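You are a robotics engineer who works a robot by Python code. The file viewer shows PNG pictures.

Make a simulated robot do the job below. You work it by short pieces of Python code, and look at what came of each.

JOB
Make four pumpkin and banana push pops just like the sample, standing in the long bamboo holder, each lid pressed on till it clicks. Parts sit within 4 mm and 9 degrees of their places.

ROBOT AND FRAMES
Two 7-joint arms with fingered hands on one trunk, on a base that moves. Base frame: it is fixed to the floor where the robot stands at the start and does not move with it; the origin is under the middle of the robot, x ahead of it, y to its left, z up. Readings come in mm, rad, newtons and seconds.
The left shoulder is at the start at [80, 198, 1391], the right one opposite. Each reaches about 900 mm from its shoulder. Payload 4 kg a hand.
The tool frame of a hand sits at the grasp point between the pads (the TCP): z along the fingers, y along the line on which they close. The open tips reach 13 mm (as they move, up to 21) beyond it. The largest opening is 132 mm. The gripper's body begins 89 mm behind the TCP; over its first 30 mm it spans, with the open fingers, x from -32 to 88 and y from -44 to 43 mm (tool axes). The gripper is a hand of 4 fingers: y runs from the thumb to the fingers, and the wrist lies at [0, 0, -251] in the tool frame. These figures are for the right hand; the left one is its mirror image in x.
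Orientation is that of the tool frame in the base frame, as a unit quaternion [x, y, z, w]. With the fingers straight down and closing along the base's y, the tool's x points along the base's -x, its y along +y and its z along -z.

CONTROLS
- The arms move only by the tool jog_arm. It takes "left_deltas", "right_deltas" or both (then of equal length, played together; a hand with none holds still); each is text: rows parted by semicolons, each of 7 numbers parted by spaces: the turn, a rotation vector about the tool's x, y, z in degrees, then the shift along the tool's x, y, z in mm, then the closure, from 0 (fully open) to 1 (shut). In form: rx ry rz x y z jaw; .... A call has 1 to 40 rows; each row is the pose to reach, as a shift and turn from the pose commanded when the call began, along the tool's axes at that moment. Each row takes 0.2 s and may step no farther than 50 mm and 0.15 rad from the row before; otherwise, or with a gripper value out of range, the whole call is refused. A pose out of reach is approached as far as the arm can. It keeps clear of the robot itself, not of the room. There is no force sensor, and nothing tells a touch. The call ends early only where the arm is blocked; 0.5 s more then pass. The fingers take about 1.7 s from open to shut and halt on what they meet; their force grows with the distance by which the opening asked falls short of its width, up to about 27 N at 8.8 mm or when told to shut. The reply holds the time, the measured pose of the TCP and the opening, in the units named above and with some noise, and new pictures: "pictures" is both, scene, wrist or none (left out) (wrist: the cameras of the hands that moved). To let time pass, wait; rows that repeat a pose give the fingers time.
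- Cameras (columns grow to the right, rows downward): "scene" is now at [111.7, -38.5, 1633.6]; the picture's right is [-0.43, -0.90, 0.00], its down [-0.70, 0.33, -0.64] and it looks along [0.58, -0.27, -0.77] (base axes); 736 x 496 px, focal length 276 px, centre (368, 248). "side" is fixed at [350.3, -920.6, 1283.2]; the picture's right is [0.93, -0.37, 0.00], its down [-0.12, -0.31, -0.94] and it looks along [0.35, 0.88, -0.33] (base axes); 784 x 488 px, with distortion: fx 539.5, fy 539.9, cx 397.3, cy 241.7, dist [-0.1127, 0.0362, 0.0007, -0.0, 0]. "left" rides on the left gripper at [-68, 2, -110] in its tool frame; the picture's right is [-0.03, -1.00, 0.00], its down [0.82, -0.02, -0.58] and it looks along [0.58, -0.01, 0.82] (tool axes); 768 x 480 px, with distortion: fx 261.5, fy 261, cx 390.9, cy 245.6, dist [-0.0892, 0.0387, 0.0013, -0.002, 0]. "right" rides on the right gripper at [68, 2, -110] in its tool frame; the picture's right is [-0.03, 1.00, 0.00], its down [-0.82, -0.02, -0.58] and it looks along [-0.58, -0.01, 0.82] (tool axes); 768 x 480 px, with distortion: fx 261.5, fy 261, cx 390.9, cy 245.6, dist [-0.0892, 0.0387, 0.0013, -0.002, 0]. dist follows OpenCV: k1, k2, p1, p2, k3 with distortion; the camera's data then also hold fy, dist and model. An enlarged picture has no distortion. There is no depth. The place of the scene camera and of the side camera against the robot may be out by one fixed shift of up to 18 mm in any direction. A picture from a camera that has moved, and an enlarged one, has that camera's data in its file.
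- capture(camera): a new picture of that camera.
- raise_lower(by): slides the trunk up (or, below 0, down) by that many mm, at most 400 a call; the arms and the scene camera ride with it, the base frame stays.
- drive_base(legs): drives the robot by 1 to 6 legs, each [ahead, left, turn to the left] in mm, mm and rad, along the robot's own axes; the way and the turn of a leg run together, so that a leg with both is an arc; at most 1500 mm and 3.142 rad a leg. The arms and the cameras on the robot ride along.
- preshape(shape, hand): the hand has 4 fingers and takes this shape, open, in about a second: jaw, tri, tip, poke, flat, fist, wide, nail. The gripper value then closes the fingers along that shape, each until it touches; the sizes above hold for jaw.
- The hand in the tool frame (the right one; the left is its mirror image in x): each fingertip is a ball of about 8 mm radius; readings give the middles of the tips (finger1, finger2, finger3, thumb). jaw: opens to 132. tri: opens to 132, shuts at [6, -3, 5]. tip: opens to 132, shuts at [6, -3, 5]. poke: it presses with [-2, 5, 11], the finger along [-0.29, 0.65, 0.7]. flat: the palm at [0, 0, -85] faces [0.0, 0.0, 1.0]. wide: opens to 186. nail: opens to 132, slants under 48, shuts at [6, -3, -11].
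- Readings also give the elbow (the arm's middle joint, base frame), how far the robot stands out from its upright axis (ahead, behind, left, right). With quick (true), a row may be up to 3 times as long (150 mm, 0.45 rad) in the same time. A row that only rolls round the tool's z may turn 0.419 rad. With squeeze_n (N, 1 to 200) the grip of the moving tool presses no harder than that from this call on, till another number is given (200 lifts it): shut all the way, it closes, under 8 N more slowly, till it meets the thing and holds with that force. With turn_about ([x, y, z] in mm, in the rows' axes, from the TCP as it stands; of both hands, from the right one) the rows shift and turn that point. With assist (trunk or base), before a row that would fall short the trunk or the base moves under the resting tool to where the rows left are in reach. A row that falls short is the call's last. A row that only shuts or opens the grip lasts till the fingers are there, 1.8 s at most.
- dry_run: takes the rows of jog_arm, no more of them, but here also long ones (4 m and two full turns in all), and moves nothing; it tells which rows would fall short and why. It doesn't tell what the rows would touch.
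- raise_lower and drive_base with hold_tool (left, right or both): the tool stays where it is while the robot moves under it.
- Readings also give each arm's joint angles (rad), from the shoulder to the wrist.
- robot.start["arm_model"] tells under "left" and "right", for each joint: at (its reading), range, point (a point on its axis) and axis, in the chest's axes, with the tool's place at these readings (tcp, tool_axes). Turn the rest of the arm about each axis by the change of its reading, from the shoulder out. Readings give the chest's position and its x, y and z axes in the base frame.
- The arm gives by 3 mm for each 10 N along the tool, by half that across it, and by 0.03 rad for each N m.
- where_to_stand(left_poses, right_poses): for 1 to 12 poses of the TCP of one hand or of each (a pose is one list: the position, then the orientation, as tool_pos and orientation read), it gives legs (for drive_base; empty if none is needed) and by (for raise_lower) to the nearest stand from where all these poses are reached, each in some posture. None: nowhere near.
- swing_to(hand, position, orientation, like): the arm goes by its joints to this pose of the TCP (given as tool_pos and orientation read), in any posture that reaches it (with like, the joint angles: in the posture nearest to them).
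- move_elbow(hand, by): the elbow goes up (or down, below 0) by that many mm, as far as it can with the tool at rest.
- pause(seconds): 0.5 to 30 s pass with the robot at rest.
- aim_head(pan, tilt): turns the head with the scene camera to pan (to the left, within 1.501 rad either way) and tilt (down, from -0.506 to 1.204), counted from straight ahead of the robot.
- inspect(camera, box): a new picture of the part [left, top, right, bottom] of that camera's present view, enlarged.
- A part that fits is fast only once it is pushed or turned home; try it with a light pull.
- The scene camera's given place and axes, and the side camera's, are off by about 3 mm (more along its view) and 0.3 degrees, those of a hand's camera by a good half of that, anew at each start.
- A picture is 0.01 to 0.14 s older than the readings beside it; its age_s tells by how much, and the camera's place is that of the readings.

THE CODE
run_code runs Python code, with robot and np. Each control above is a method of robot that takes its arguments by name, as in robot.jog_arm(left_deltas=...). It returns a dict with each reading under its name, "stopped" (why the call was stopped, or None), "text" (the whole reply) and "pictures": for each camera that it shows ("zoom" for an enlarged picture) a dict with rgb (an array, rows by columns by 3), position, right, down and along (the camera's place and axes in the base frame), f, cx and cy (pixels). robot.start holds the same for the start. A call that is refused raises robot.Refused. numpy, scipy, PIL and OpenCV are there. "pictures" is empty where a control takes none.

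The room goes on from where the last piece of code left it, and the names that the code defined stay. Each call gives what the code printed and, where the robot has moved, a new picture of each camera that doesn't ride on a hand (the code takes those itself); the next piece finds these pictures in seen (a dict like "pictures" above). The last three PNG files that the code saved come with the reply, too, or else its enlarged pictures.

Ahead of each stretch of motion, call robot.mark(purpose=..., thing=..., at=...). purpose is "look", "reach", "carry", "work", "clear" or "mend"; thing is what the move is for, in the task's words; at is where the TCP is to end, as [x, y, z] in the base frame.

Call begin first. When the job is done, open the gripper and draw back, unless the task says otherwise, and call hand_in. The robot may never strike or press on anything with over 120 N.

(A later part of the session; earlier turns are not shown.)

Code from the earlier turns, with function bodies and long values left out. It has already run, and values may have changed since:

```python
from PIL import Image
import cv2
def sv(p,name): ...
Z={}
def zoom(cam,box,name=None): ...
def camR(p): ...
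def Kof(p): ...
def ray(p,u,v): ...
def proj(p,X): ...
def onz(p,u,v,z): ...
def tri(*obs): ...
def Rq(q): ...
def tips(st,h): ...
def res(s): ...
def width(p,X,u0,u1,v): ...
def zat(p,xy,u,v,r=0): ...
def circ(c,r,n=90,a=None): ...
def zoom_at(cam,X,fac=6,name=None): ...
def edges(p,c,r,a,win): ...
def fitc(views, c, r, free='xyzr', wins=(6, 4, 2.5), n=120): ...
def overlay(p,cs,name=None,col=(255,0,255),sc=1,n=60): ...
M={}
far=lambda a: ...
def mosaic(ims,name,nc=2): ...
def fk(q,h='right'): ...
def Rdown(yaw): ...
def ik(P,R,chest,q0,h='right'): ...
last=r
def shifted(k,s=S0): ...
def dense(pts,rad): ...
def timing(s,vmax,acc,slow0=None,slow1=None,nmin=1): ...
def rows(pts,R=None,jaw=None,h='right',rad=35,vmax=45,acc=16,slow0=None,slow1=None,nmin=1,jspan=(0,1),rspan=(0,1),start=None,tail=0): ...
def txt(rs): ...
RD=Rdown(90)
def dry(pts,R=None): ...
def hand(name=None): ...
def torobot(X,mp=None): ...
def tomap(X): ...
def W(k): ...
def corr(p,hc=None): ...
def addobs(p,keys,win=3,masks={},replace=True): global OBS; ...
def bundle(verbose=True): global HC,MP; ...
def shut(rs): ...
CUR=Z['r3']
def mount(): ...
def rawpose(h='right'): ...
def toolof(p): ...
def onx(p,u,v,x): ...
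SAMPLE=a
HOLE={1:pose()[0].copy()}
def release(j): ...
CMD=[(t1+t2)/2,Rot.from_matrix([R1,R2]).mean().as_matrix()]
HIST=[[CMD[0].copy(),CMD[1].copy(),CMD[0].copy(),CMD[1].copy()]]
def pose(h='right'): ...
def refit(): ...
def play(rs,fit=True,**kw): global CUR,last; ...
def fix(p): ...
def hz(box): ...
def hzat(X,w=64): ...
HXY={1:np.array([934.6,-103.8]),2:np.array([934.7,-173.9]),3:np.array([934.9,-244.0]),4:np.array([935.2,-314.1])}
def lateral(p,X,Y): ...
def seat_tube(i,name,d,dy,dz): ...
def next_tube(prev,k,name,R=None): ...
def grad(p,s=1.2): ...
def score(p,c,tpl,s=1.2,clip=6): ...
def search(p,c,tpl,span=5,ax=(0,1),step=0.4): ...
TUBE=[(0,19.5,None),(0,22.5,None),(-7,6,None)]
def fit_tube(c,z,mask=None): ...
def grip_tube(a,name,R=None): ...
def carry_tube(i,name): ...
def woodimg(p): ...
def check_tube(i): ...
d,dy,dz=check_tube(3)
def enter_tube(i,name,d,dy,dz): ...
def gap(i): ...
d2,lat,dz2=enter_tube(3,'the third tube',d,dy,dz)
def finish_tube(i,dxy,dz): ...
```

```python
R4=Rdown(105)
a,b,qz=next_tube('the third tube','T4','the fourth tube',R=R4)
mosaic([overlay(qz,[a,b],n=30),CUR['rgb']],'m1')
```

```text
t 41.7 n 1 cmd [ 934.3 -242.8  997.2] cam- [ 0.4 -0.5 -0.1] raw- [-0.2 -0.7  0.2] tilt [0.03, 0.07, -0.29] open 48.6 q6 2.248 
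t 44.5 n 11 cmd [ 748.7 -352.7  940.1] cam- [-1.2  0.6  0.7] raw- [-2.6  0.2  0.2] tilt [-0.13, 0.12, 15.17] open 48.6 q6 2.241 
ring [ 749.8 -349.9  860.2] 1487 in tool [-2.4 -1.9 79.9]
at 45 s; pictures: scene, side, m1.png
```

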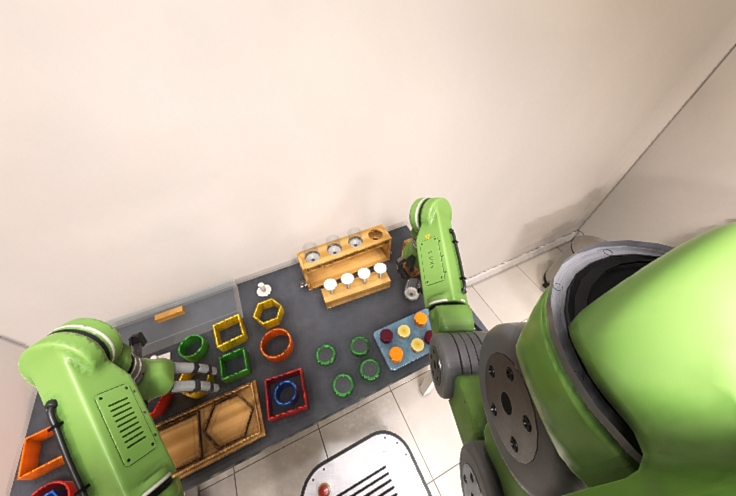

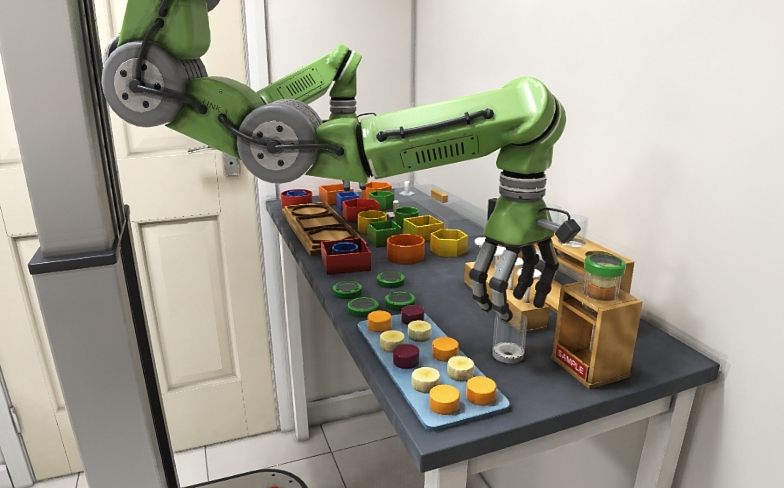

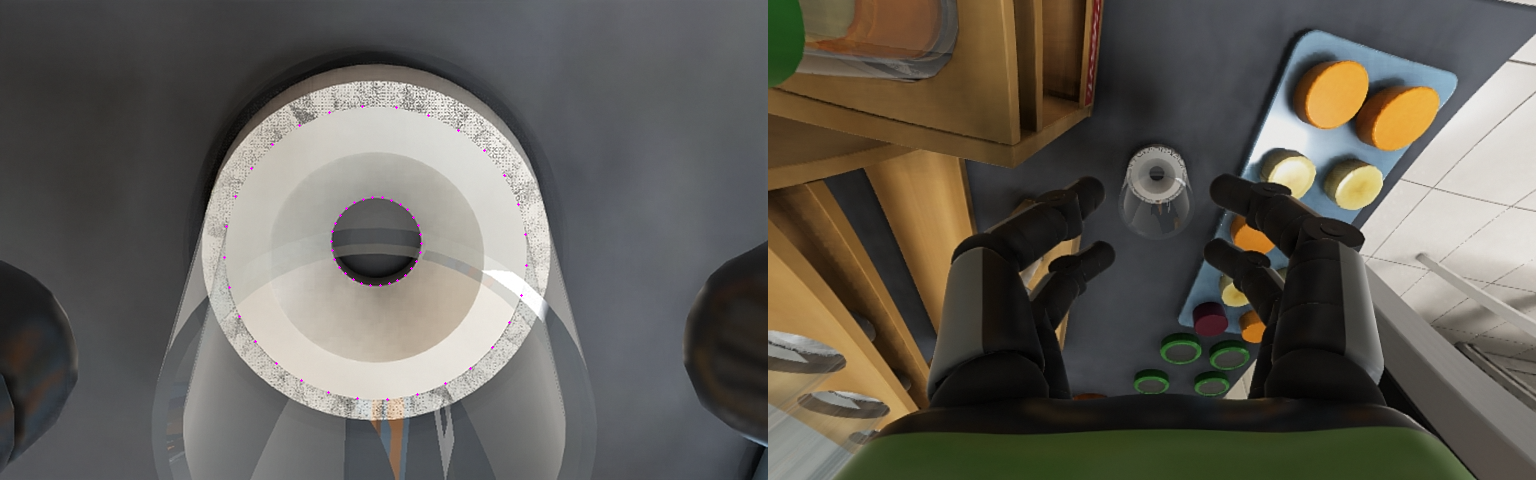

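```python
grip_tube(a+[0.3,0,0,0],'the fourth tube',R=R4)
HXY[4]=np.array([934.0,-312.6]); M['H4']=np.array([938.5,-309.9,981.9,23.2])
h=HXY[4]; p0=pose()[0]
robot.mark(purpose='carry',thing='the fourth tube into the long bamboo holder',at=[float(h[0]),float(h[1]),998])
play(rows([[p0[0],p0[1],1048],[h[0],h[1],1050],[h[0],h[1],1020.5]],R=RD,rad=[65,27],slow1=(8,8),rspan=(0.4,0.85)))
d,dy,dz=check_tube(4)
```

```text
t 47.0 n 5 cmd [ 750.1 -351.3  902.5] cam- [-0.7 -0.4  0.3] raw- [-0.5 -1.  -1. ] tilt [-0.09, 0.07, 15.09] open 25.8 q6 2.121 
[[18.2, 20.5, 4.4], [-17.5, 22.2, 4.2], [-17.9, -21.5, 5.5], [18.3, -20.2, 4.8]]
ring [ 749.5 -349.2  860.2] 1272 in tool [-2.2 -0.  42.3]
t 49.7 n 11 cmd [ 933.9 -312.7 1020.4] cam- [-1.  -1.1  0.1] raw- [-0.5 -0.2 -1.3] tilt [0.05, -0.02, 0.05] open 26.0 q6 2.276 
side: ring above top 13.8 lat -0.07 1075
ring in tool [-1.5 -0.2 42.2] 1214
hole-ring (hand) [-0.1  0.1] 201 0.46 side-based dy -0.23
at 50 s; pictures: scene, side, m1.png
```

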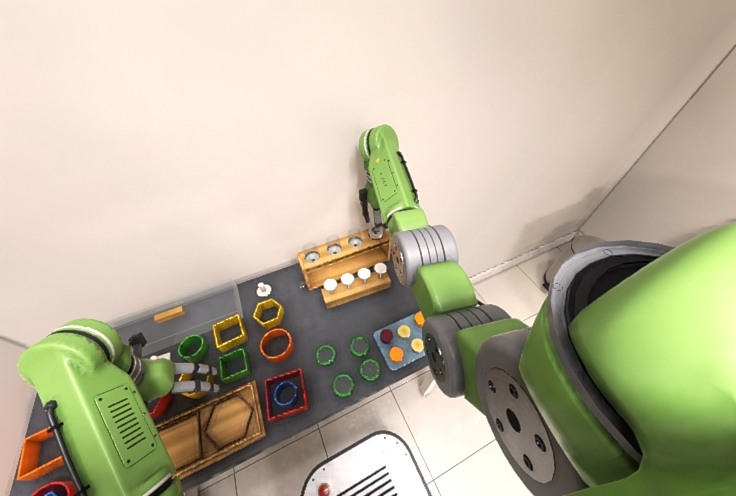

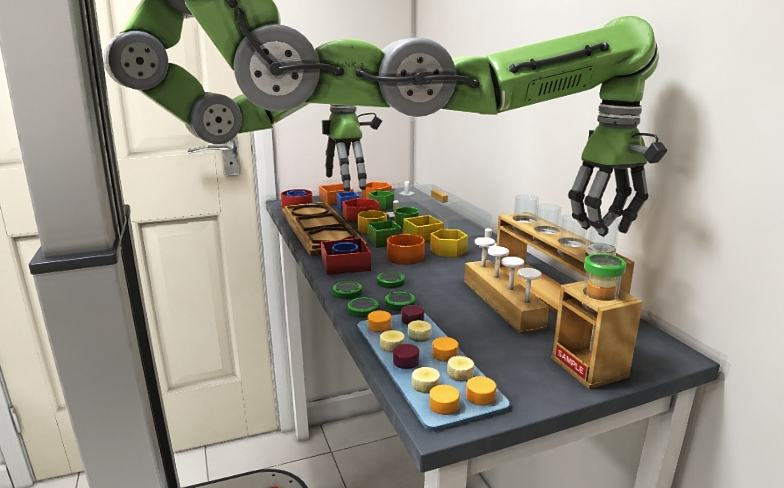

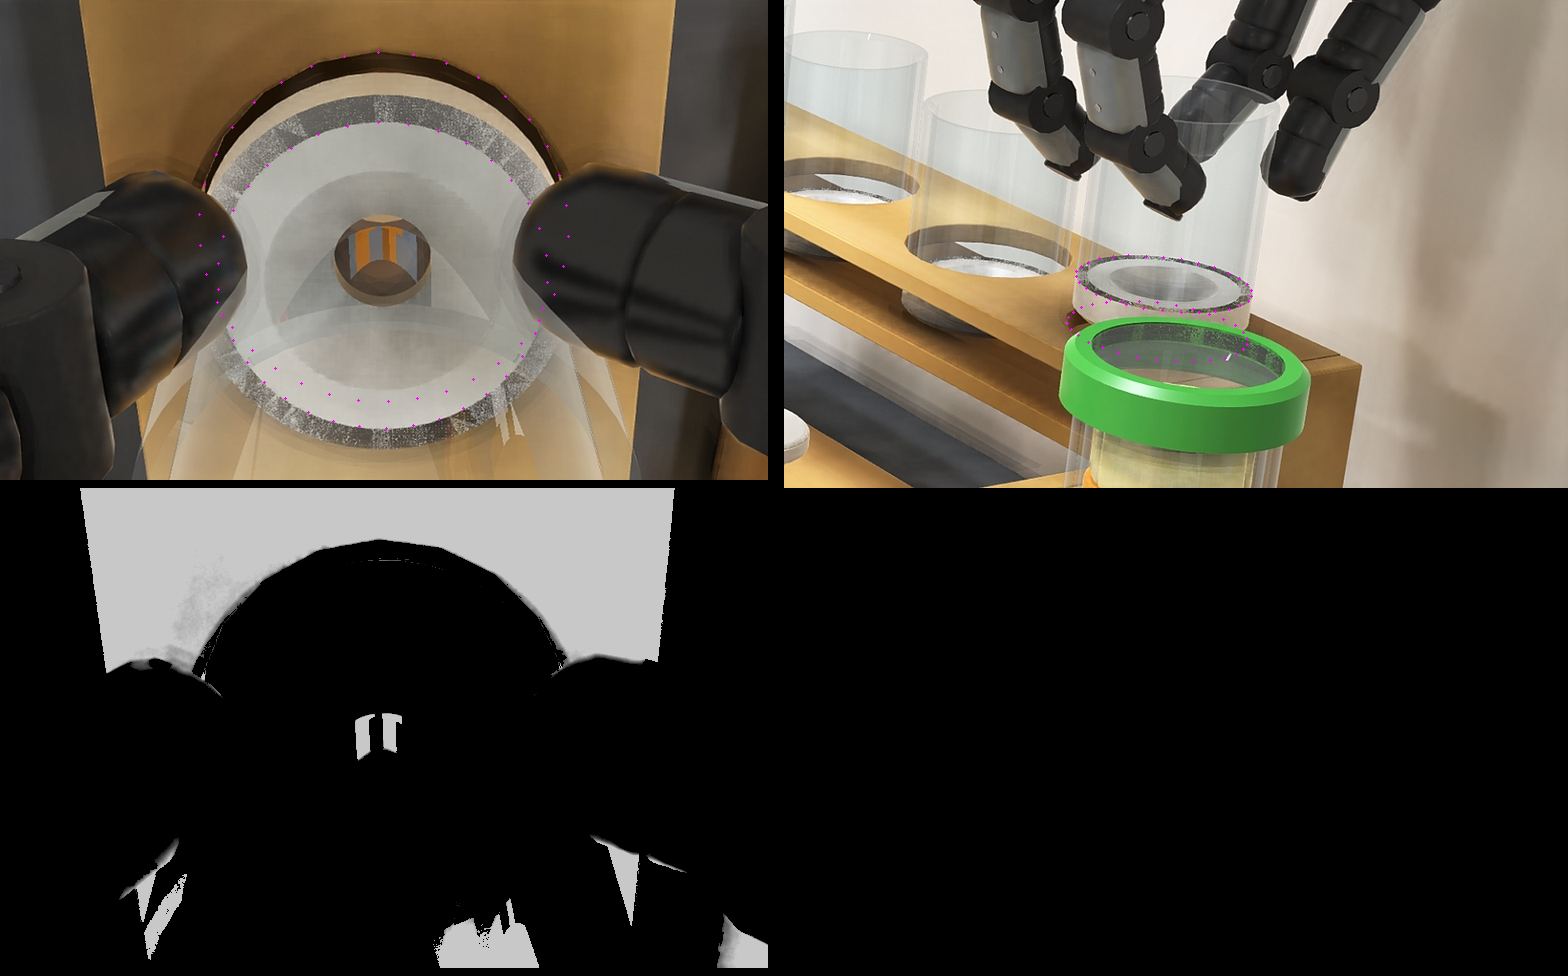

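```python
t,R=pose(); c=t+[-0.35,0.35,0]
play(rows([c+[0,0,-2],c+[0,0,-23.4]],rad=2,vmax=4.5,acc=3))
HOLE[4]=pose()[0]; H=M['H4']; p=zoom_at('side',H[:3]+[0,0,25],fac=6)
t,R=pose(); qz=hzat(t+R@[0,0,20],100)
mosaic([overlay(p,[(*H[:2],H[2]+42.3,22.5)],n=30),overlay(qz,[(*(t+R@[-1.5,-.2,42.2]),19.5)],n=30)],'m1')
```

```text
t 51.3 n 6 cmd [ 933.6 -312.3  997.9] cam- [-0.   0.5  6.3] raw- [0.3 0.3 6.9] tilt [-0.04, -0.5, 0.14] open 26.9 q6 2.211
at 51 s; pictures: scene, side, m1.png
```

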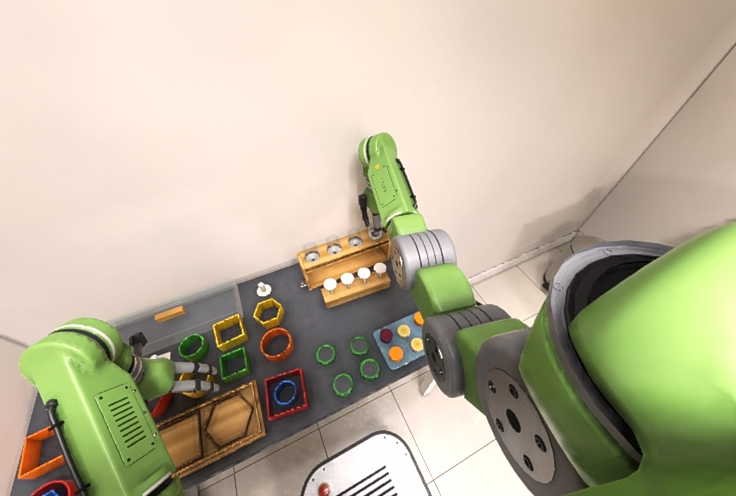

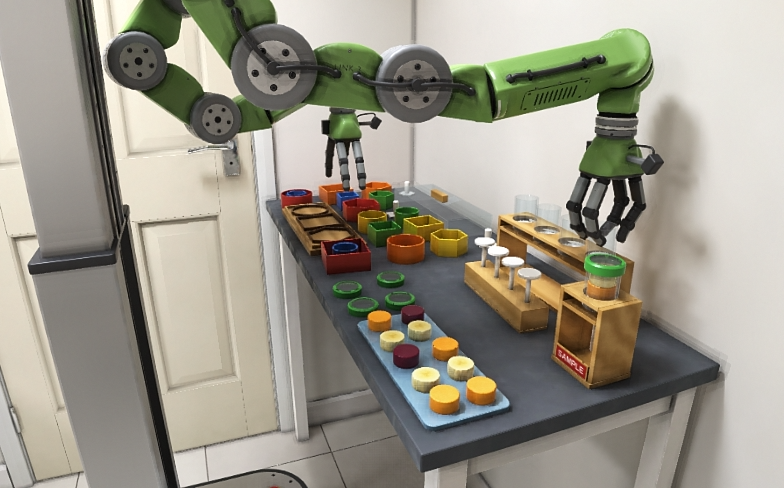

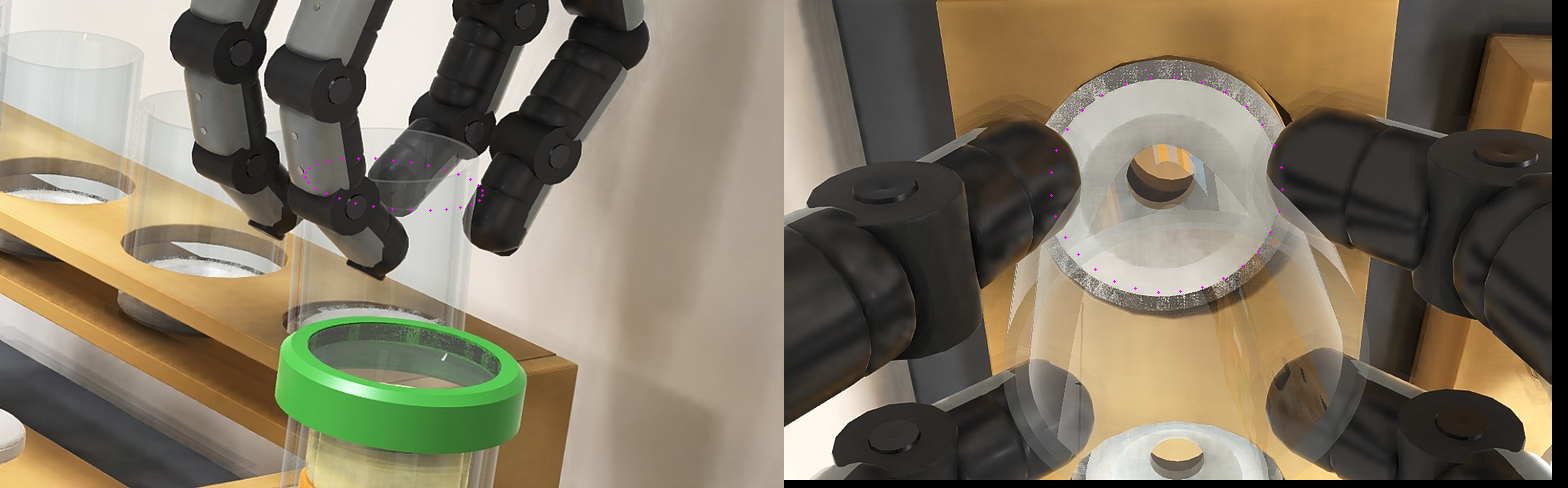

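```python
HIST.pop(); HIST.append([CMD[0].copy(),CMD[1].copy(),CMD[0].copy(),CMD[1].copy()]); refit()
t,R=pose()
robot.mark(purpose='mend',thing='the fourth tube, caught on the rim of its hole',at=(t+[0,0,11.5]).tolist())
play(rows([t+[0,0,11.5]],vmax=5,acc=4)); d2,lat,dz2=gap(4)
```

```text
t 52.4 n 3 cmd [ 933.7 -312.3 1008.6] cam- [ 1.1  0.2 -1.1] raw- [ 0.4 -0.3  0. ] tilt [0.04, -0.07, 0.14] open 25.5 q6 2.241 
ring above top 1.1 lat -0.07 ring in tool [-1.3  0.5 42.2] hole-ring [-0.6 -0.6] 0.61
at 52 s; pictures: scene, side, m1.png
```

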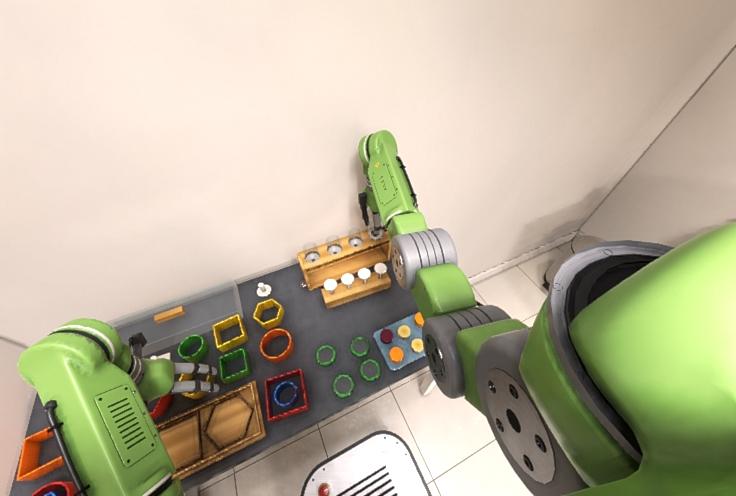

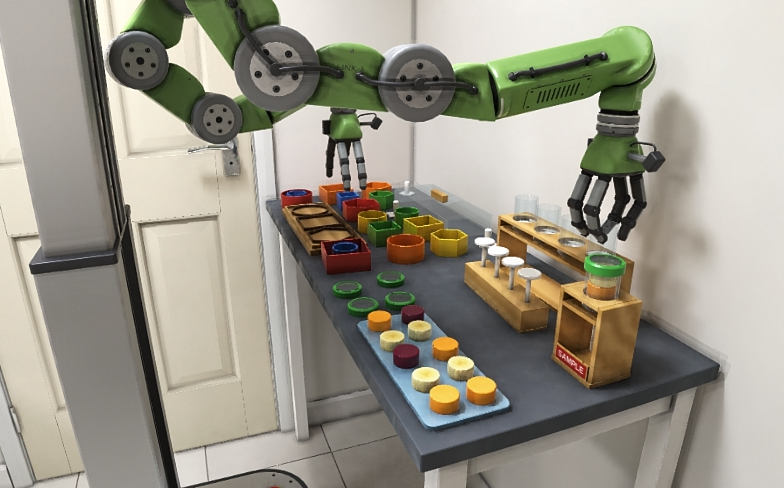

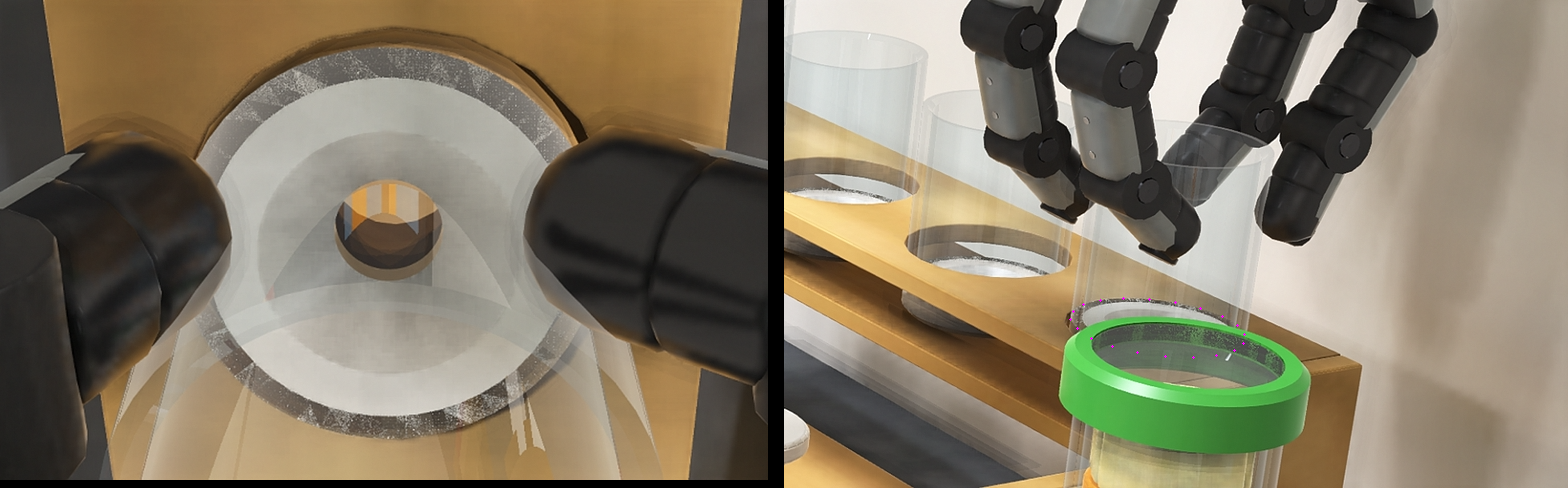

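```python
robot.mark(purpose='mend',thing='the fourth tube into its hole',at=(pose()[0]+[-.7,-1,-10.8]).tolist())
t,R=pose(); c=t+[-0.75,-1.0,0]
play(rows([c,c+[0,0,-10.8]],rad=0.5,vmax=3,acc=2,slow0=(1.3,1.0)))
HOLE[4]=pose()[0]; H=M['H4']; p=zoom_at('side',H[:3]+[0,0,25],fac=6)
t,R=pose(); qz=hzat(t+R@[0,0,20],100)
mosaic([overlay(p,[(*H[:2],H[2]+42.3,22.5)],n=30),qz['rgb']],'m1')
```

```text
t 54.1 n 6 cmd [ 932.8 -313.3  997.8] cam- [-0.1 -0.3  0.1] raw- [-1.2  0.5  0.8] tilt [0.07, -0.15, 0.14] open 25.4 q6 2.215
at 54 s; pictures: scene, side, m1.png
```

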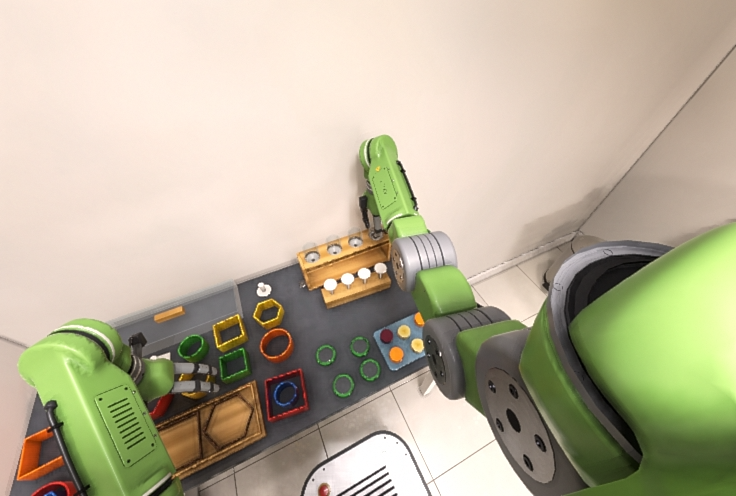

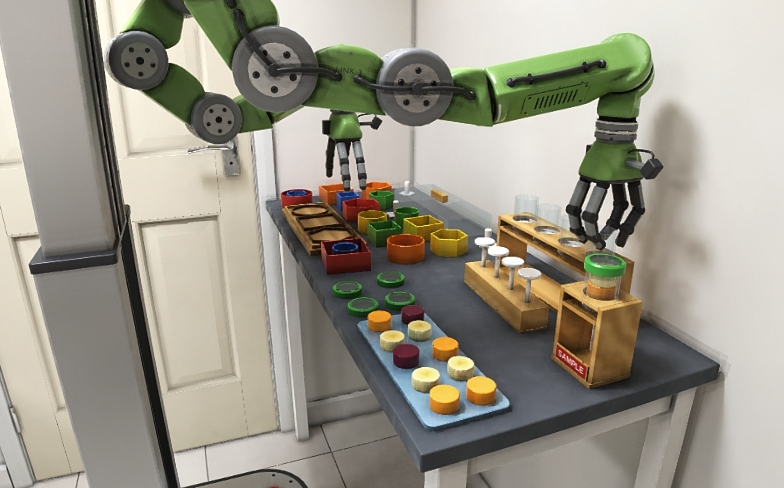

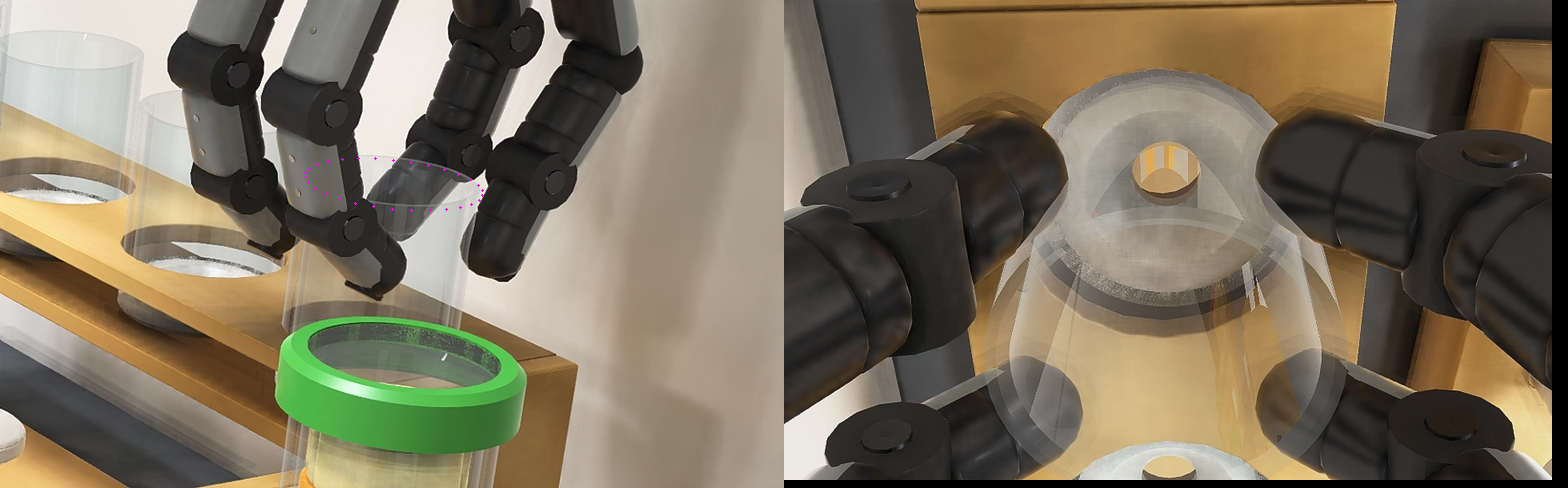

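```python
print('sample stem end',zat(Z['s_samp2'],SAMPLE,354,263))
t=pose()[0]; g=W('P4')[:3]; print(g)
robot.mark(purpose='clear',thing='the fourth tube',at=[float(t[0]),float(t[1]),1030])
release(0.64)
robot.mark(purpose='reach',thing='the first plunger',at=[float(g[0]),float(g[1]),942])
t=pose()[0]
play(rows([[t[0],t[1],1042],[g[0],g[1]-1,1040],[g[0],g[1]-1,965]],R=RD,jaw=0.69,jspan=(.5,.9),rad=[22,35],slow0=(12,12)))
qz=hzat(g,70); ps=zoom_at('side',M['P4'][:3],fac=8)
mosaic([overlay(qz,[(*g,18.2)],n=30),overlay(ps,[M['P4']],n=20),zoom('side',[480,180,640,300])['rgb']],'m1')
```

```text
sample stem end 890.4228088510034
[ 829.9 -275.8  939.9]
t 55.4 n 1 cmd [ 932.9 -313.2  997.8] cam- [ 0.1  1.5 -1. ] raw- [0.1 1.  0.5] tilt [0.07, -0.2, 0.18] open 46.9 q6 2.213 
t 57.6 n 8 cmd [ 829.8 -276.8  965.2] cam- [-0.4  1.1  1.7] raw- [-1.4 -0.9  2.5] tilt [0.13, -0.17, 0.16] open 42.6 q6 2.374
at 58 s; pictures: scene, side, m1.png
```

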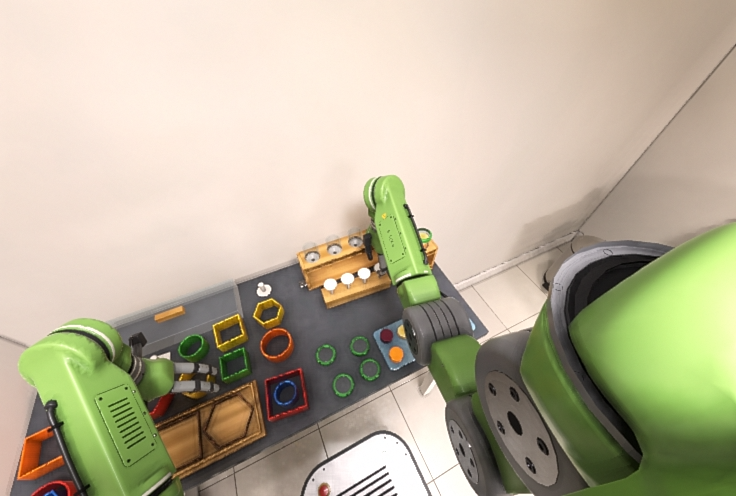

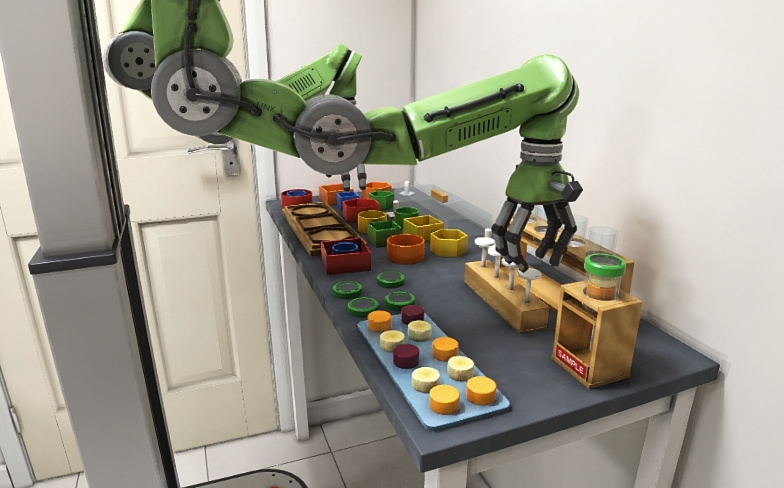

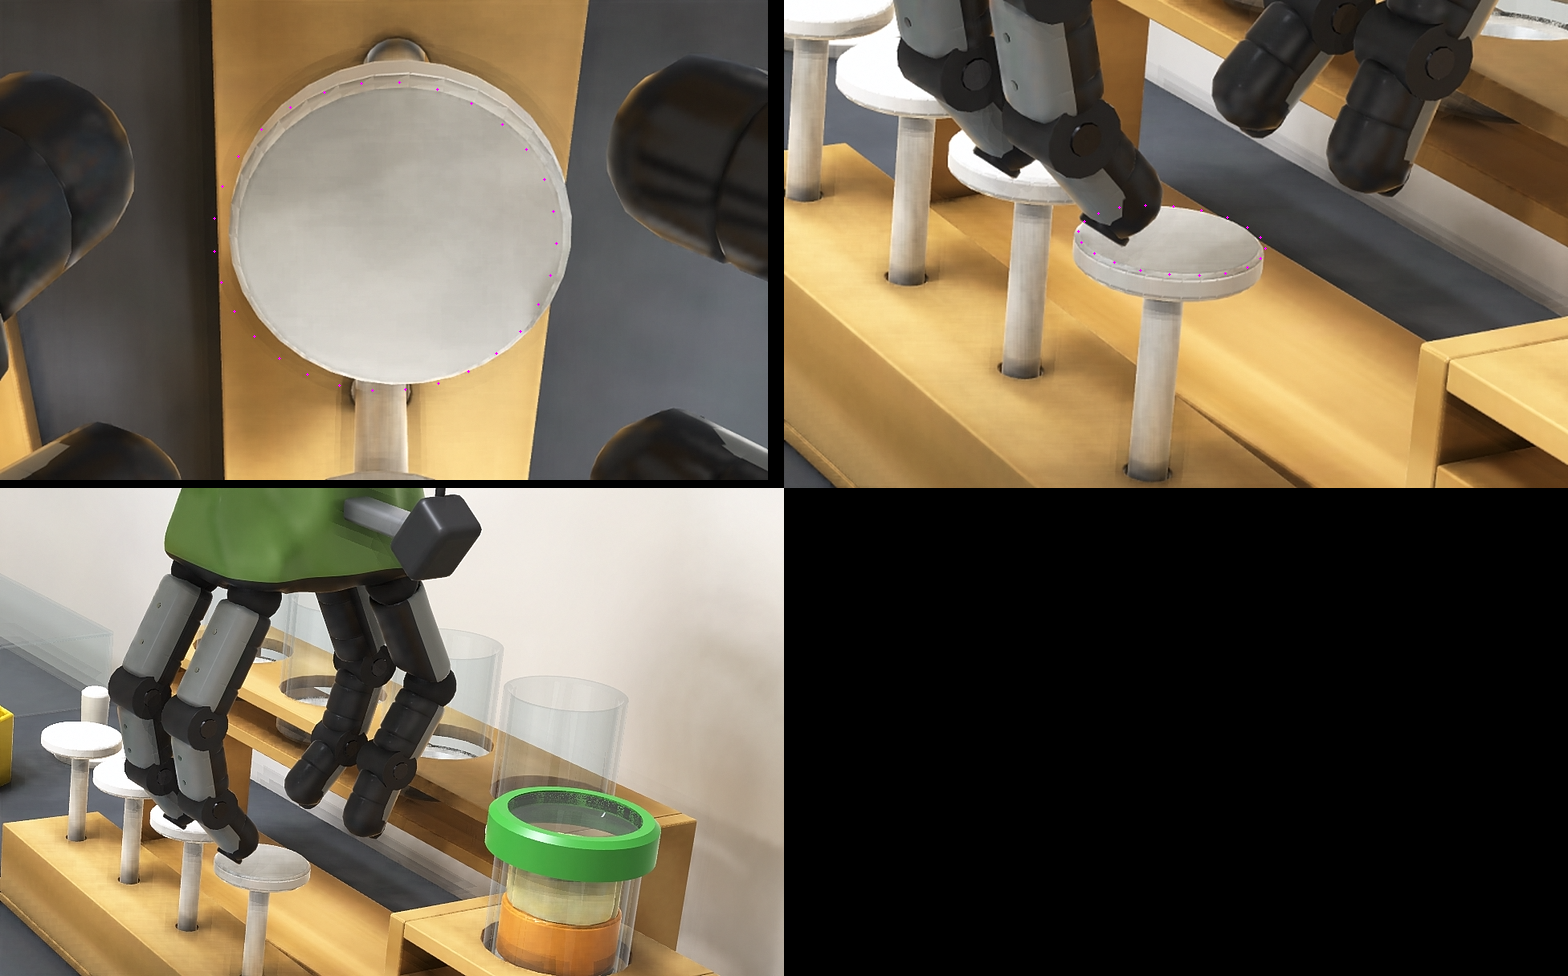

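```python
t,R=pose(); ft=np.array(last['right_fingertips']); ft[:,2]=5
tp=t+ft@R.T; tm=np.array([tomap(x) for x in tp]); print(tm,proj(ps,tm))
PL=[(0,17.5,None),(-1,18.5,lambda a:abs(a)>60),(-5,18.5,lambda a:abs(a)<80)]
best=None
for z in np.arange(934,942,1.):
    c,sc=search(qz,[g[0]-1.5,g[1],z],PL,2.4); print(z,c,sc)
cs,sc=search(ps,M['P4'][:3],[(0,17.5,None),(-1,18.5,lambda a:abs(a)<90),(-5,18.5,lambda a:abs(a)<80)],2,ax=(0,2)); print('side',cs,sc)
im=overlay(ps,[(*cs,17.5),(*(cs-[0,0,5]),18.5),(*(cs-[0,0,6]),17.5)],n=24,sc=2)
for x in tm:
    u,v=proj(ps,x)[0]; d=(x-ps['position'])@ps['along']; cv2.circle(im,(int(u*2+1),int(v*2+1)),int(2*ps['f']*8/d),(0,255,255),1)
Image.fromarray(im[:700,300:1400]).save('m1.png')
```

```text
[[ 802.9 -292.7  977.4]
 [ 803.  -256.3  977.5]
 [ 860.  -257.4  977.5]
 [ 861.4 -293.7  977.4]] [[327.7 198.1]
 [223.2 133.3]
 [465.9  97.9]
 [582.6 158.5]]
934.0 [ 828.4 -273.7  934. ] 590
935.0 [ 828.6 -273.   935. ] 687
936.0 [ 828.1 -274.4  936. ] 812
937.0 [ 828.1 -274.9  937. ] 900
938.0 [ 828.2 -275.2  938. ] 1030
939.0 [ 828.3 -275.6  939. ] 1035
940.0 [ 828.3 -276.1  940. ] 881
941.0 [ 828.6 -276.5  941. ] 767
side [ 830.9 -273.9  957.3] 820
at 58 s; pictures: m1.png
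```

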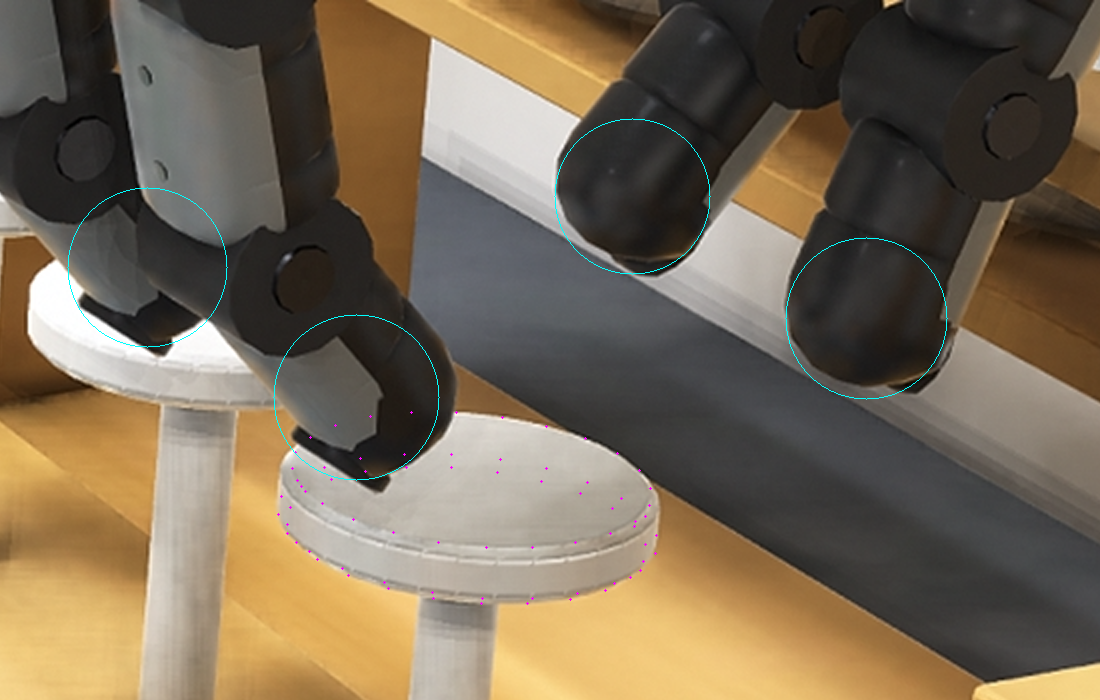

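```python
g=np.array([828.3,-276.8,940.9])
robot.mark(purpose='reach',thing='the first plunger',at=g.tolist())
play(shut(rows([g],R=RD,jaw=0.74,vmax=12,acc=8)),squeeze_n=8); print(last['right_fingertips'])
t,R=pose(); qz=hzat(t+R@[0,0,10],80); ps=zoom_at('side',M['P4'][:3]-[0,0,10],fac=6)
mosaic([qz['rgb'],overlay(ps,[(*cs,17.5)],n=20)],'m1')
```

```text
t 60.0 n 5 cmd [ 828.4 -276.9  940.9] cam- [ 1.1 -0.8 -0.5] raw- [ 0.5 -0.1  0.4] tilt [0.06, -0.14, 0.2] open 12.3 q6 2.288 
[[17.7, 16.6, 5.4], [-17.9, 15.9, 5.4], [-18.4, -14.7, 5.1], [18.8, -11.9, 5.3]]
at 60 s; pictures: scene, side, m1.png
```

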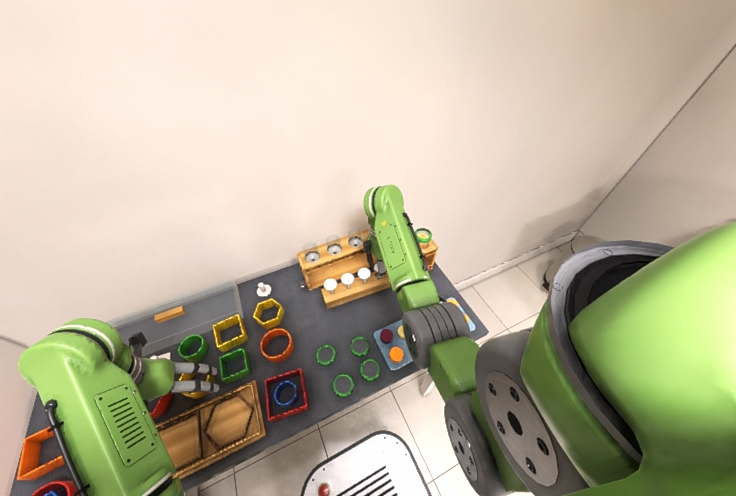

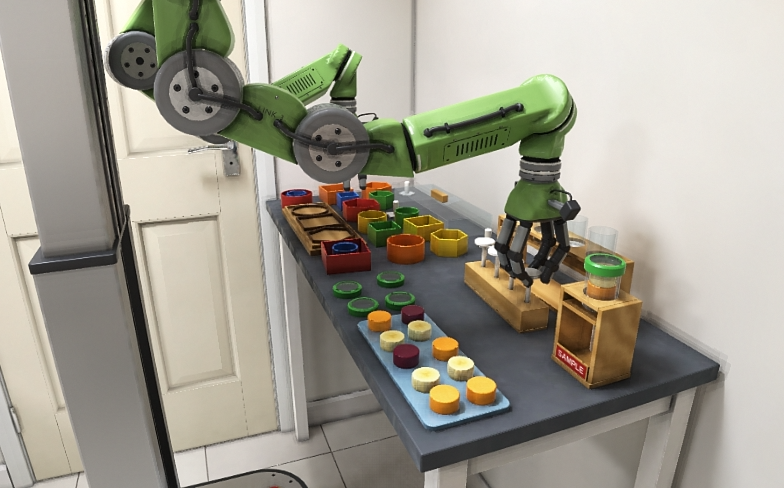

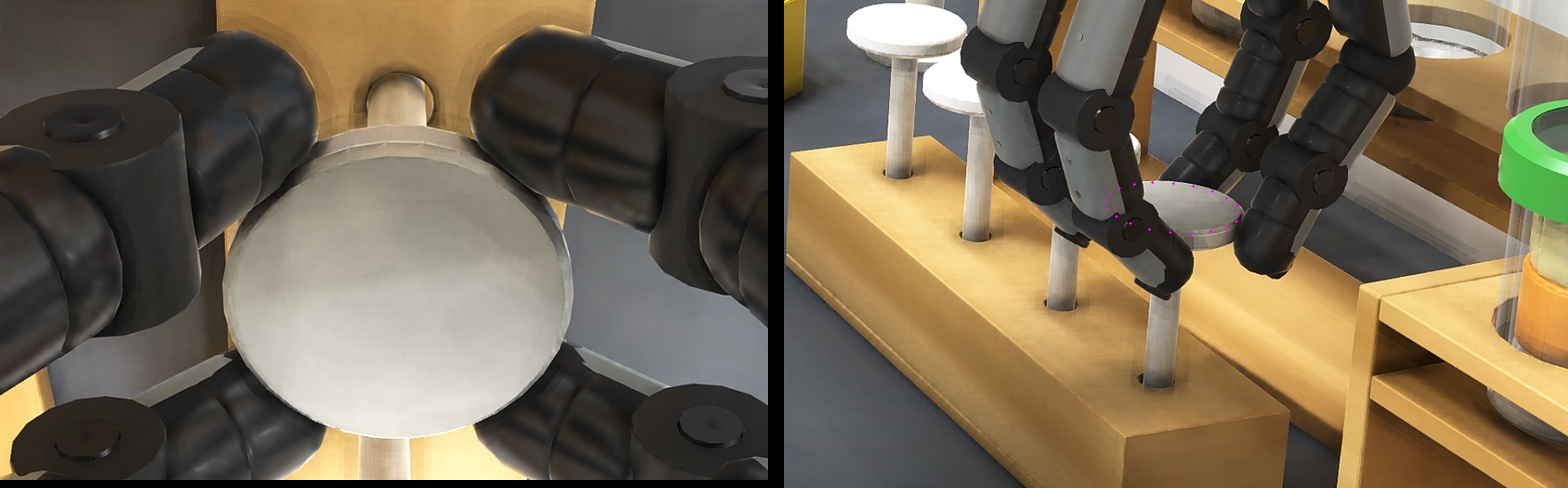

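```python
HXY={1:np.array([934.3,-103.2]),2:np.array([934.1,-173.1]),3:np.array([933.8,-243.0]),4:np.array([933.4,-313.0])}
def carry_pl(i,name,z=1062):
    h=HXY[i]; p0=pose()[0]
    robot.mark(purpose='carry',thing=name+' into its tube',at=[float(h[0]),float(h[1]),1021])
    play(rows([[p0[0],p0[1],1118],[h[0],h[1],1120],[h[0],h[1],z]],R=RD,rad=[55,18],slow0=(38,18),slow1=(30,18)))
carry_pl(4,'the first plunger')
t,R=pose(); qz=hzat(t+R@[0,0,40],100); H=M['H4']; ps=zoom_at('side',H[:3]+[0,0,55],fac=5)
im=overlay(ps,[(*H[:2],H[2]+42.3,22.5)],n=20)
for z in range(0,100,8):
    u,v=proj(ps,[H[0],H[1],H[2]+z])[0]; cv2.circle(im,(int(round(u)),int(round(v))),1,(255,0,0),-1)
mosaic([qz['rgb'],im],'m1')
```

```text
t 62.9 n 12 cmd [ 933.5 -313.1 1062. ] cam- [ 1.1 -0.7 -0.1] raw- [ 0.9 -0.5  0. ] tilt [-0.01, 0.01, 0.16] open 0.2 q6 2.443
at 63 s; pictures: scene, side, m1.png
```

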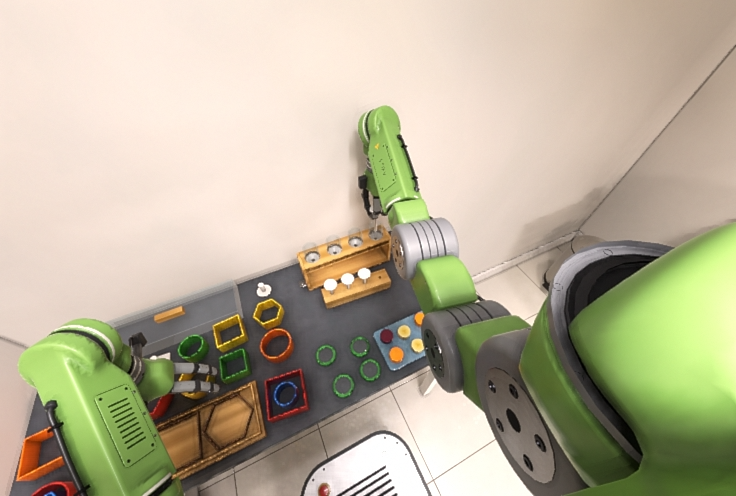

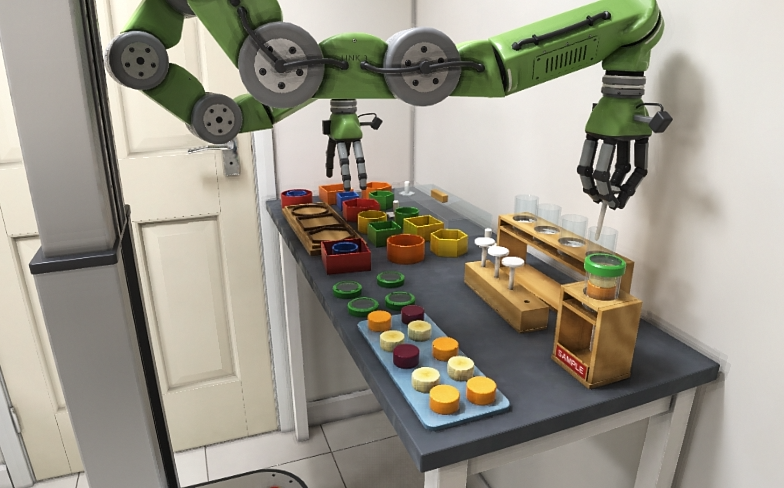

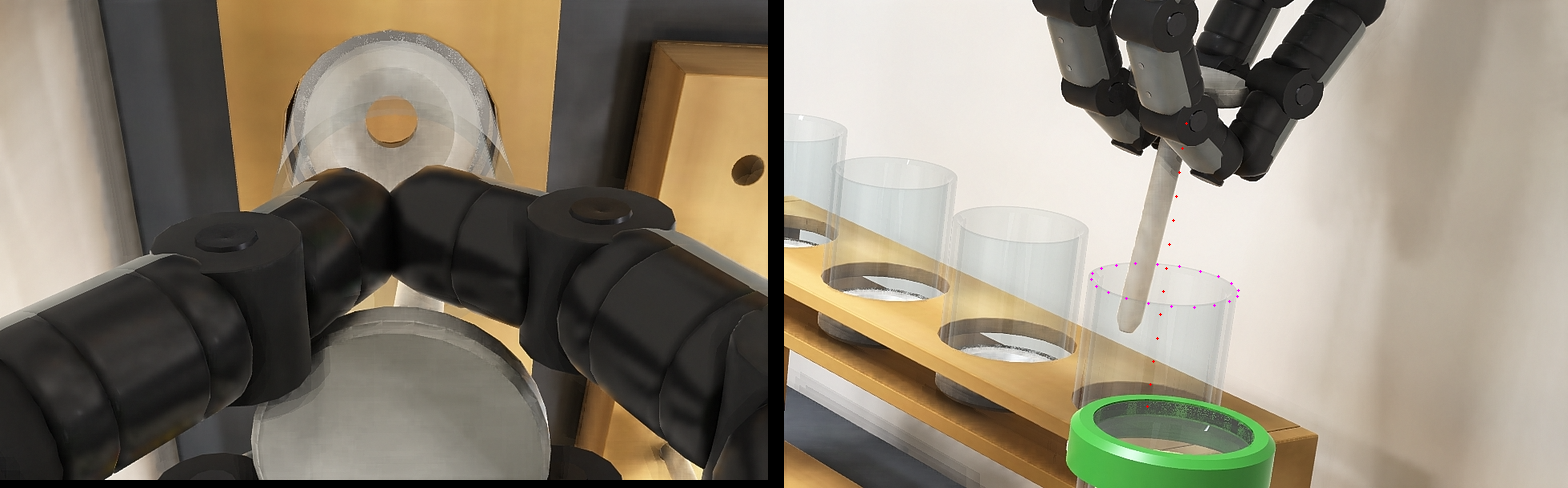

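```python
pa=zoom('side',[570,165,650,255],'pa'); pb=zoom('scene',[352,195,400,250],'pb'); qz=hz((300,150,480,340)); sv(qz,'pc.png')
```

```text
at 63 s; pictures: pa.png, pb.png, pc.png
```

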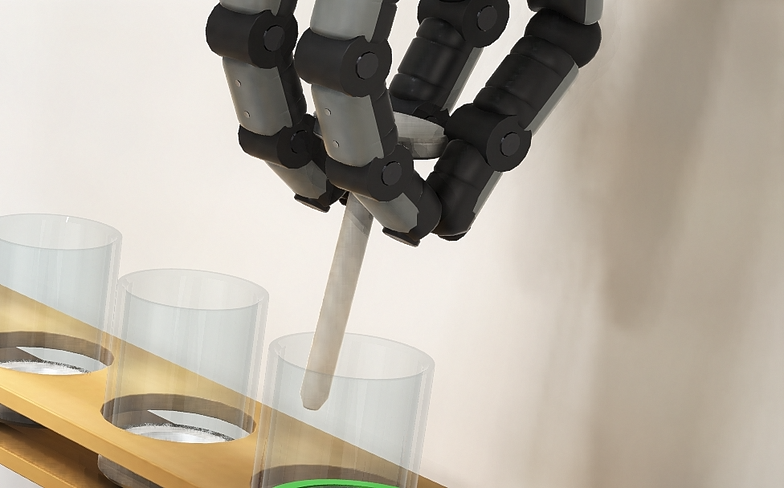

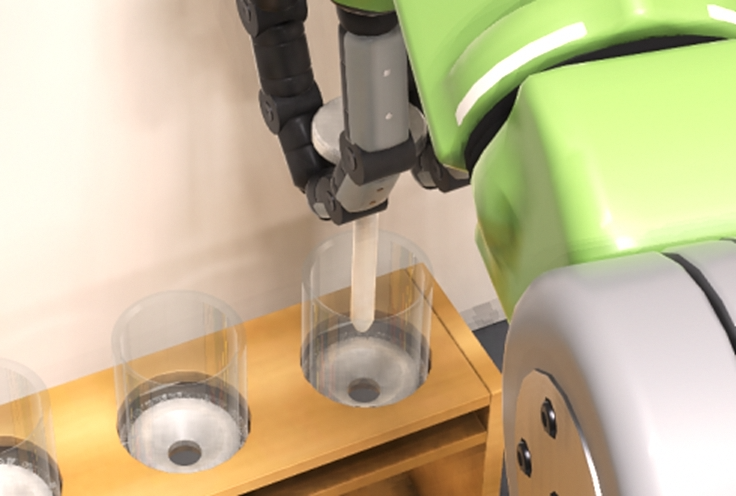

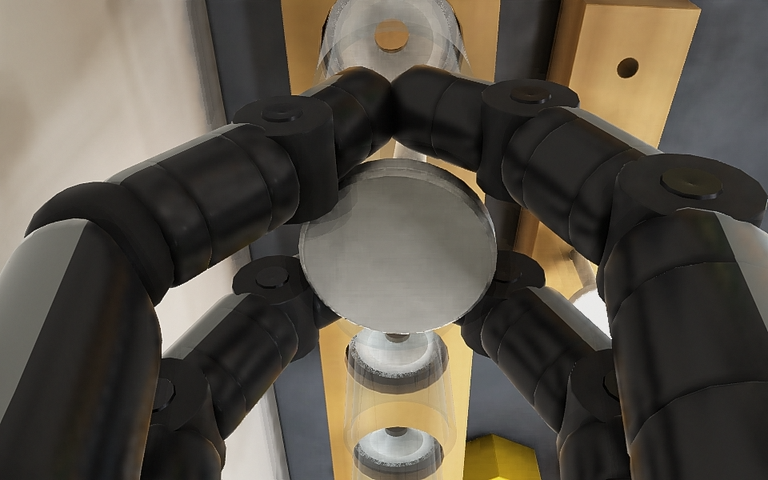

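```python
H=M['H4']; fh=np.array([H[0],H[1],H[2]-17]); off=np.array([364,390])-proj(pb,fh)[0]; print('scene offset',off)
E,e=tri((pa,311,407),(pb,*(np.array([362,328])-off))); print(E,e,E-H[:3])
t,R=pose()
for z in(-12,-14,-16,-18,-20): c,sc=search(qz,t+R@[-1.5,0.5,z],PL,3); print(z,R.T@(c-t),sc)
u,v=410,152; o,d=ray(qz,u,v); print(R.T@(onz(qz,u,v,t[2]-25)-t))
print(onx(pa,380,125,H[0])-H[:3],tomap(t)-H[:3])
```

```text
scene offset [3.8 0.4]
[ 930.7 -304.4 1007.7] [0.1, 0.1] [-7.8  5.5 25.8]
-12 [ -4.5   1.3 -12. ] 529
-14 [ -4.5   2.4 -14. ] 780
-16 [ -2.3   2.4 -16. ] 763
-18 [ -0.5   2.4 -18. ] 761
-20 [  1.4   2.1 -20. ] 656
[-1.6  5.4 25. ]
[  0.    1.6 110.4] [-3.3 -1.9 97.2]
at 63 s; pictures: none, as the robot has not moved
```

```python
low=min(zat(pa,H[:2]+[-5,-20],417,247),zat(pa,H[:2]+[6,-18],452,241))-H[2]; print('lowest fingertip above rim',low-42.3)
D=low-42.3-2.0; t,R=pose(); c=t+[5,-3.5,0]
robot.mark(purpose='carry',thing='the first plunger into its tube',at=(c-[0,0,D]).tolist())
play(rows([c-[0,0,22],c-[0,0,D]],rad=10,vmax=12,acc=6))
pa=zoom('side',[570,185,650,275],'pa'); pb=zoom('scene',[352,200,400,255],'pb')
```

```text
lowest fingertip above rim 38.90621232518386
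t 64.4 n 5 cmd [ 938.5 -316.5 1025. ] cam- [-1.   0.3  0.1] raw- [ 0.3  0.8 -1.4] tilt [-0.01, 0.05, 0.1] open 0.2 q6 2.316
at 64 s; pictures: scene, side, pa.png, pb.png
```

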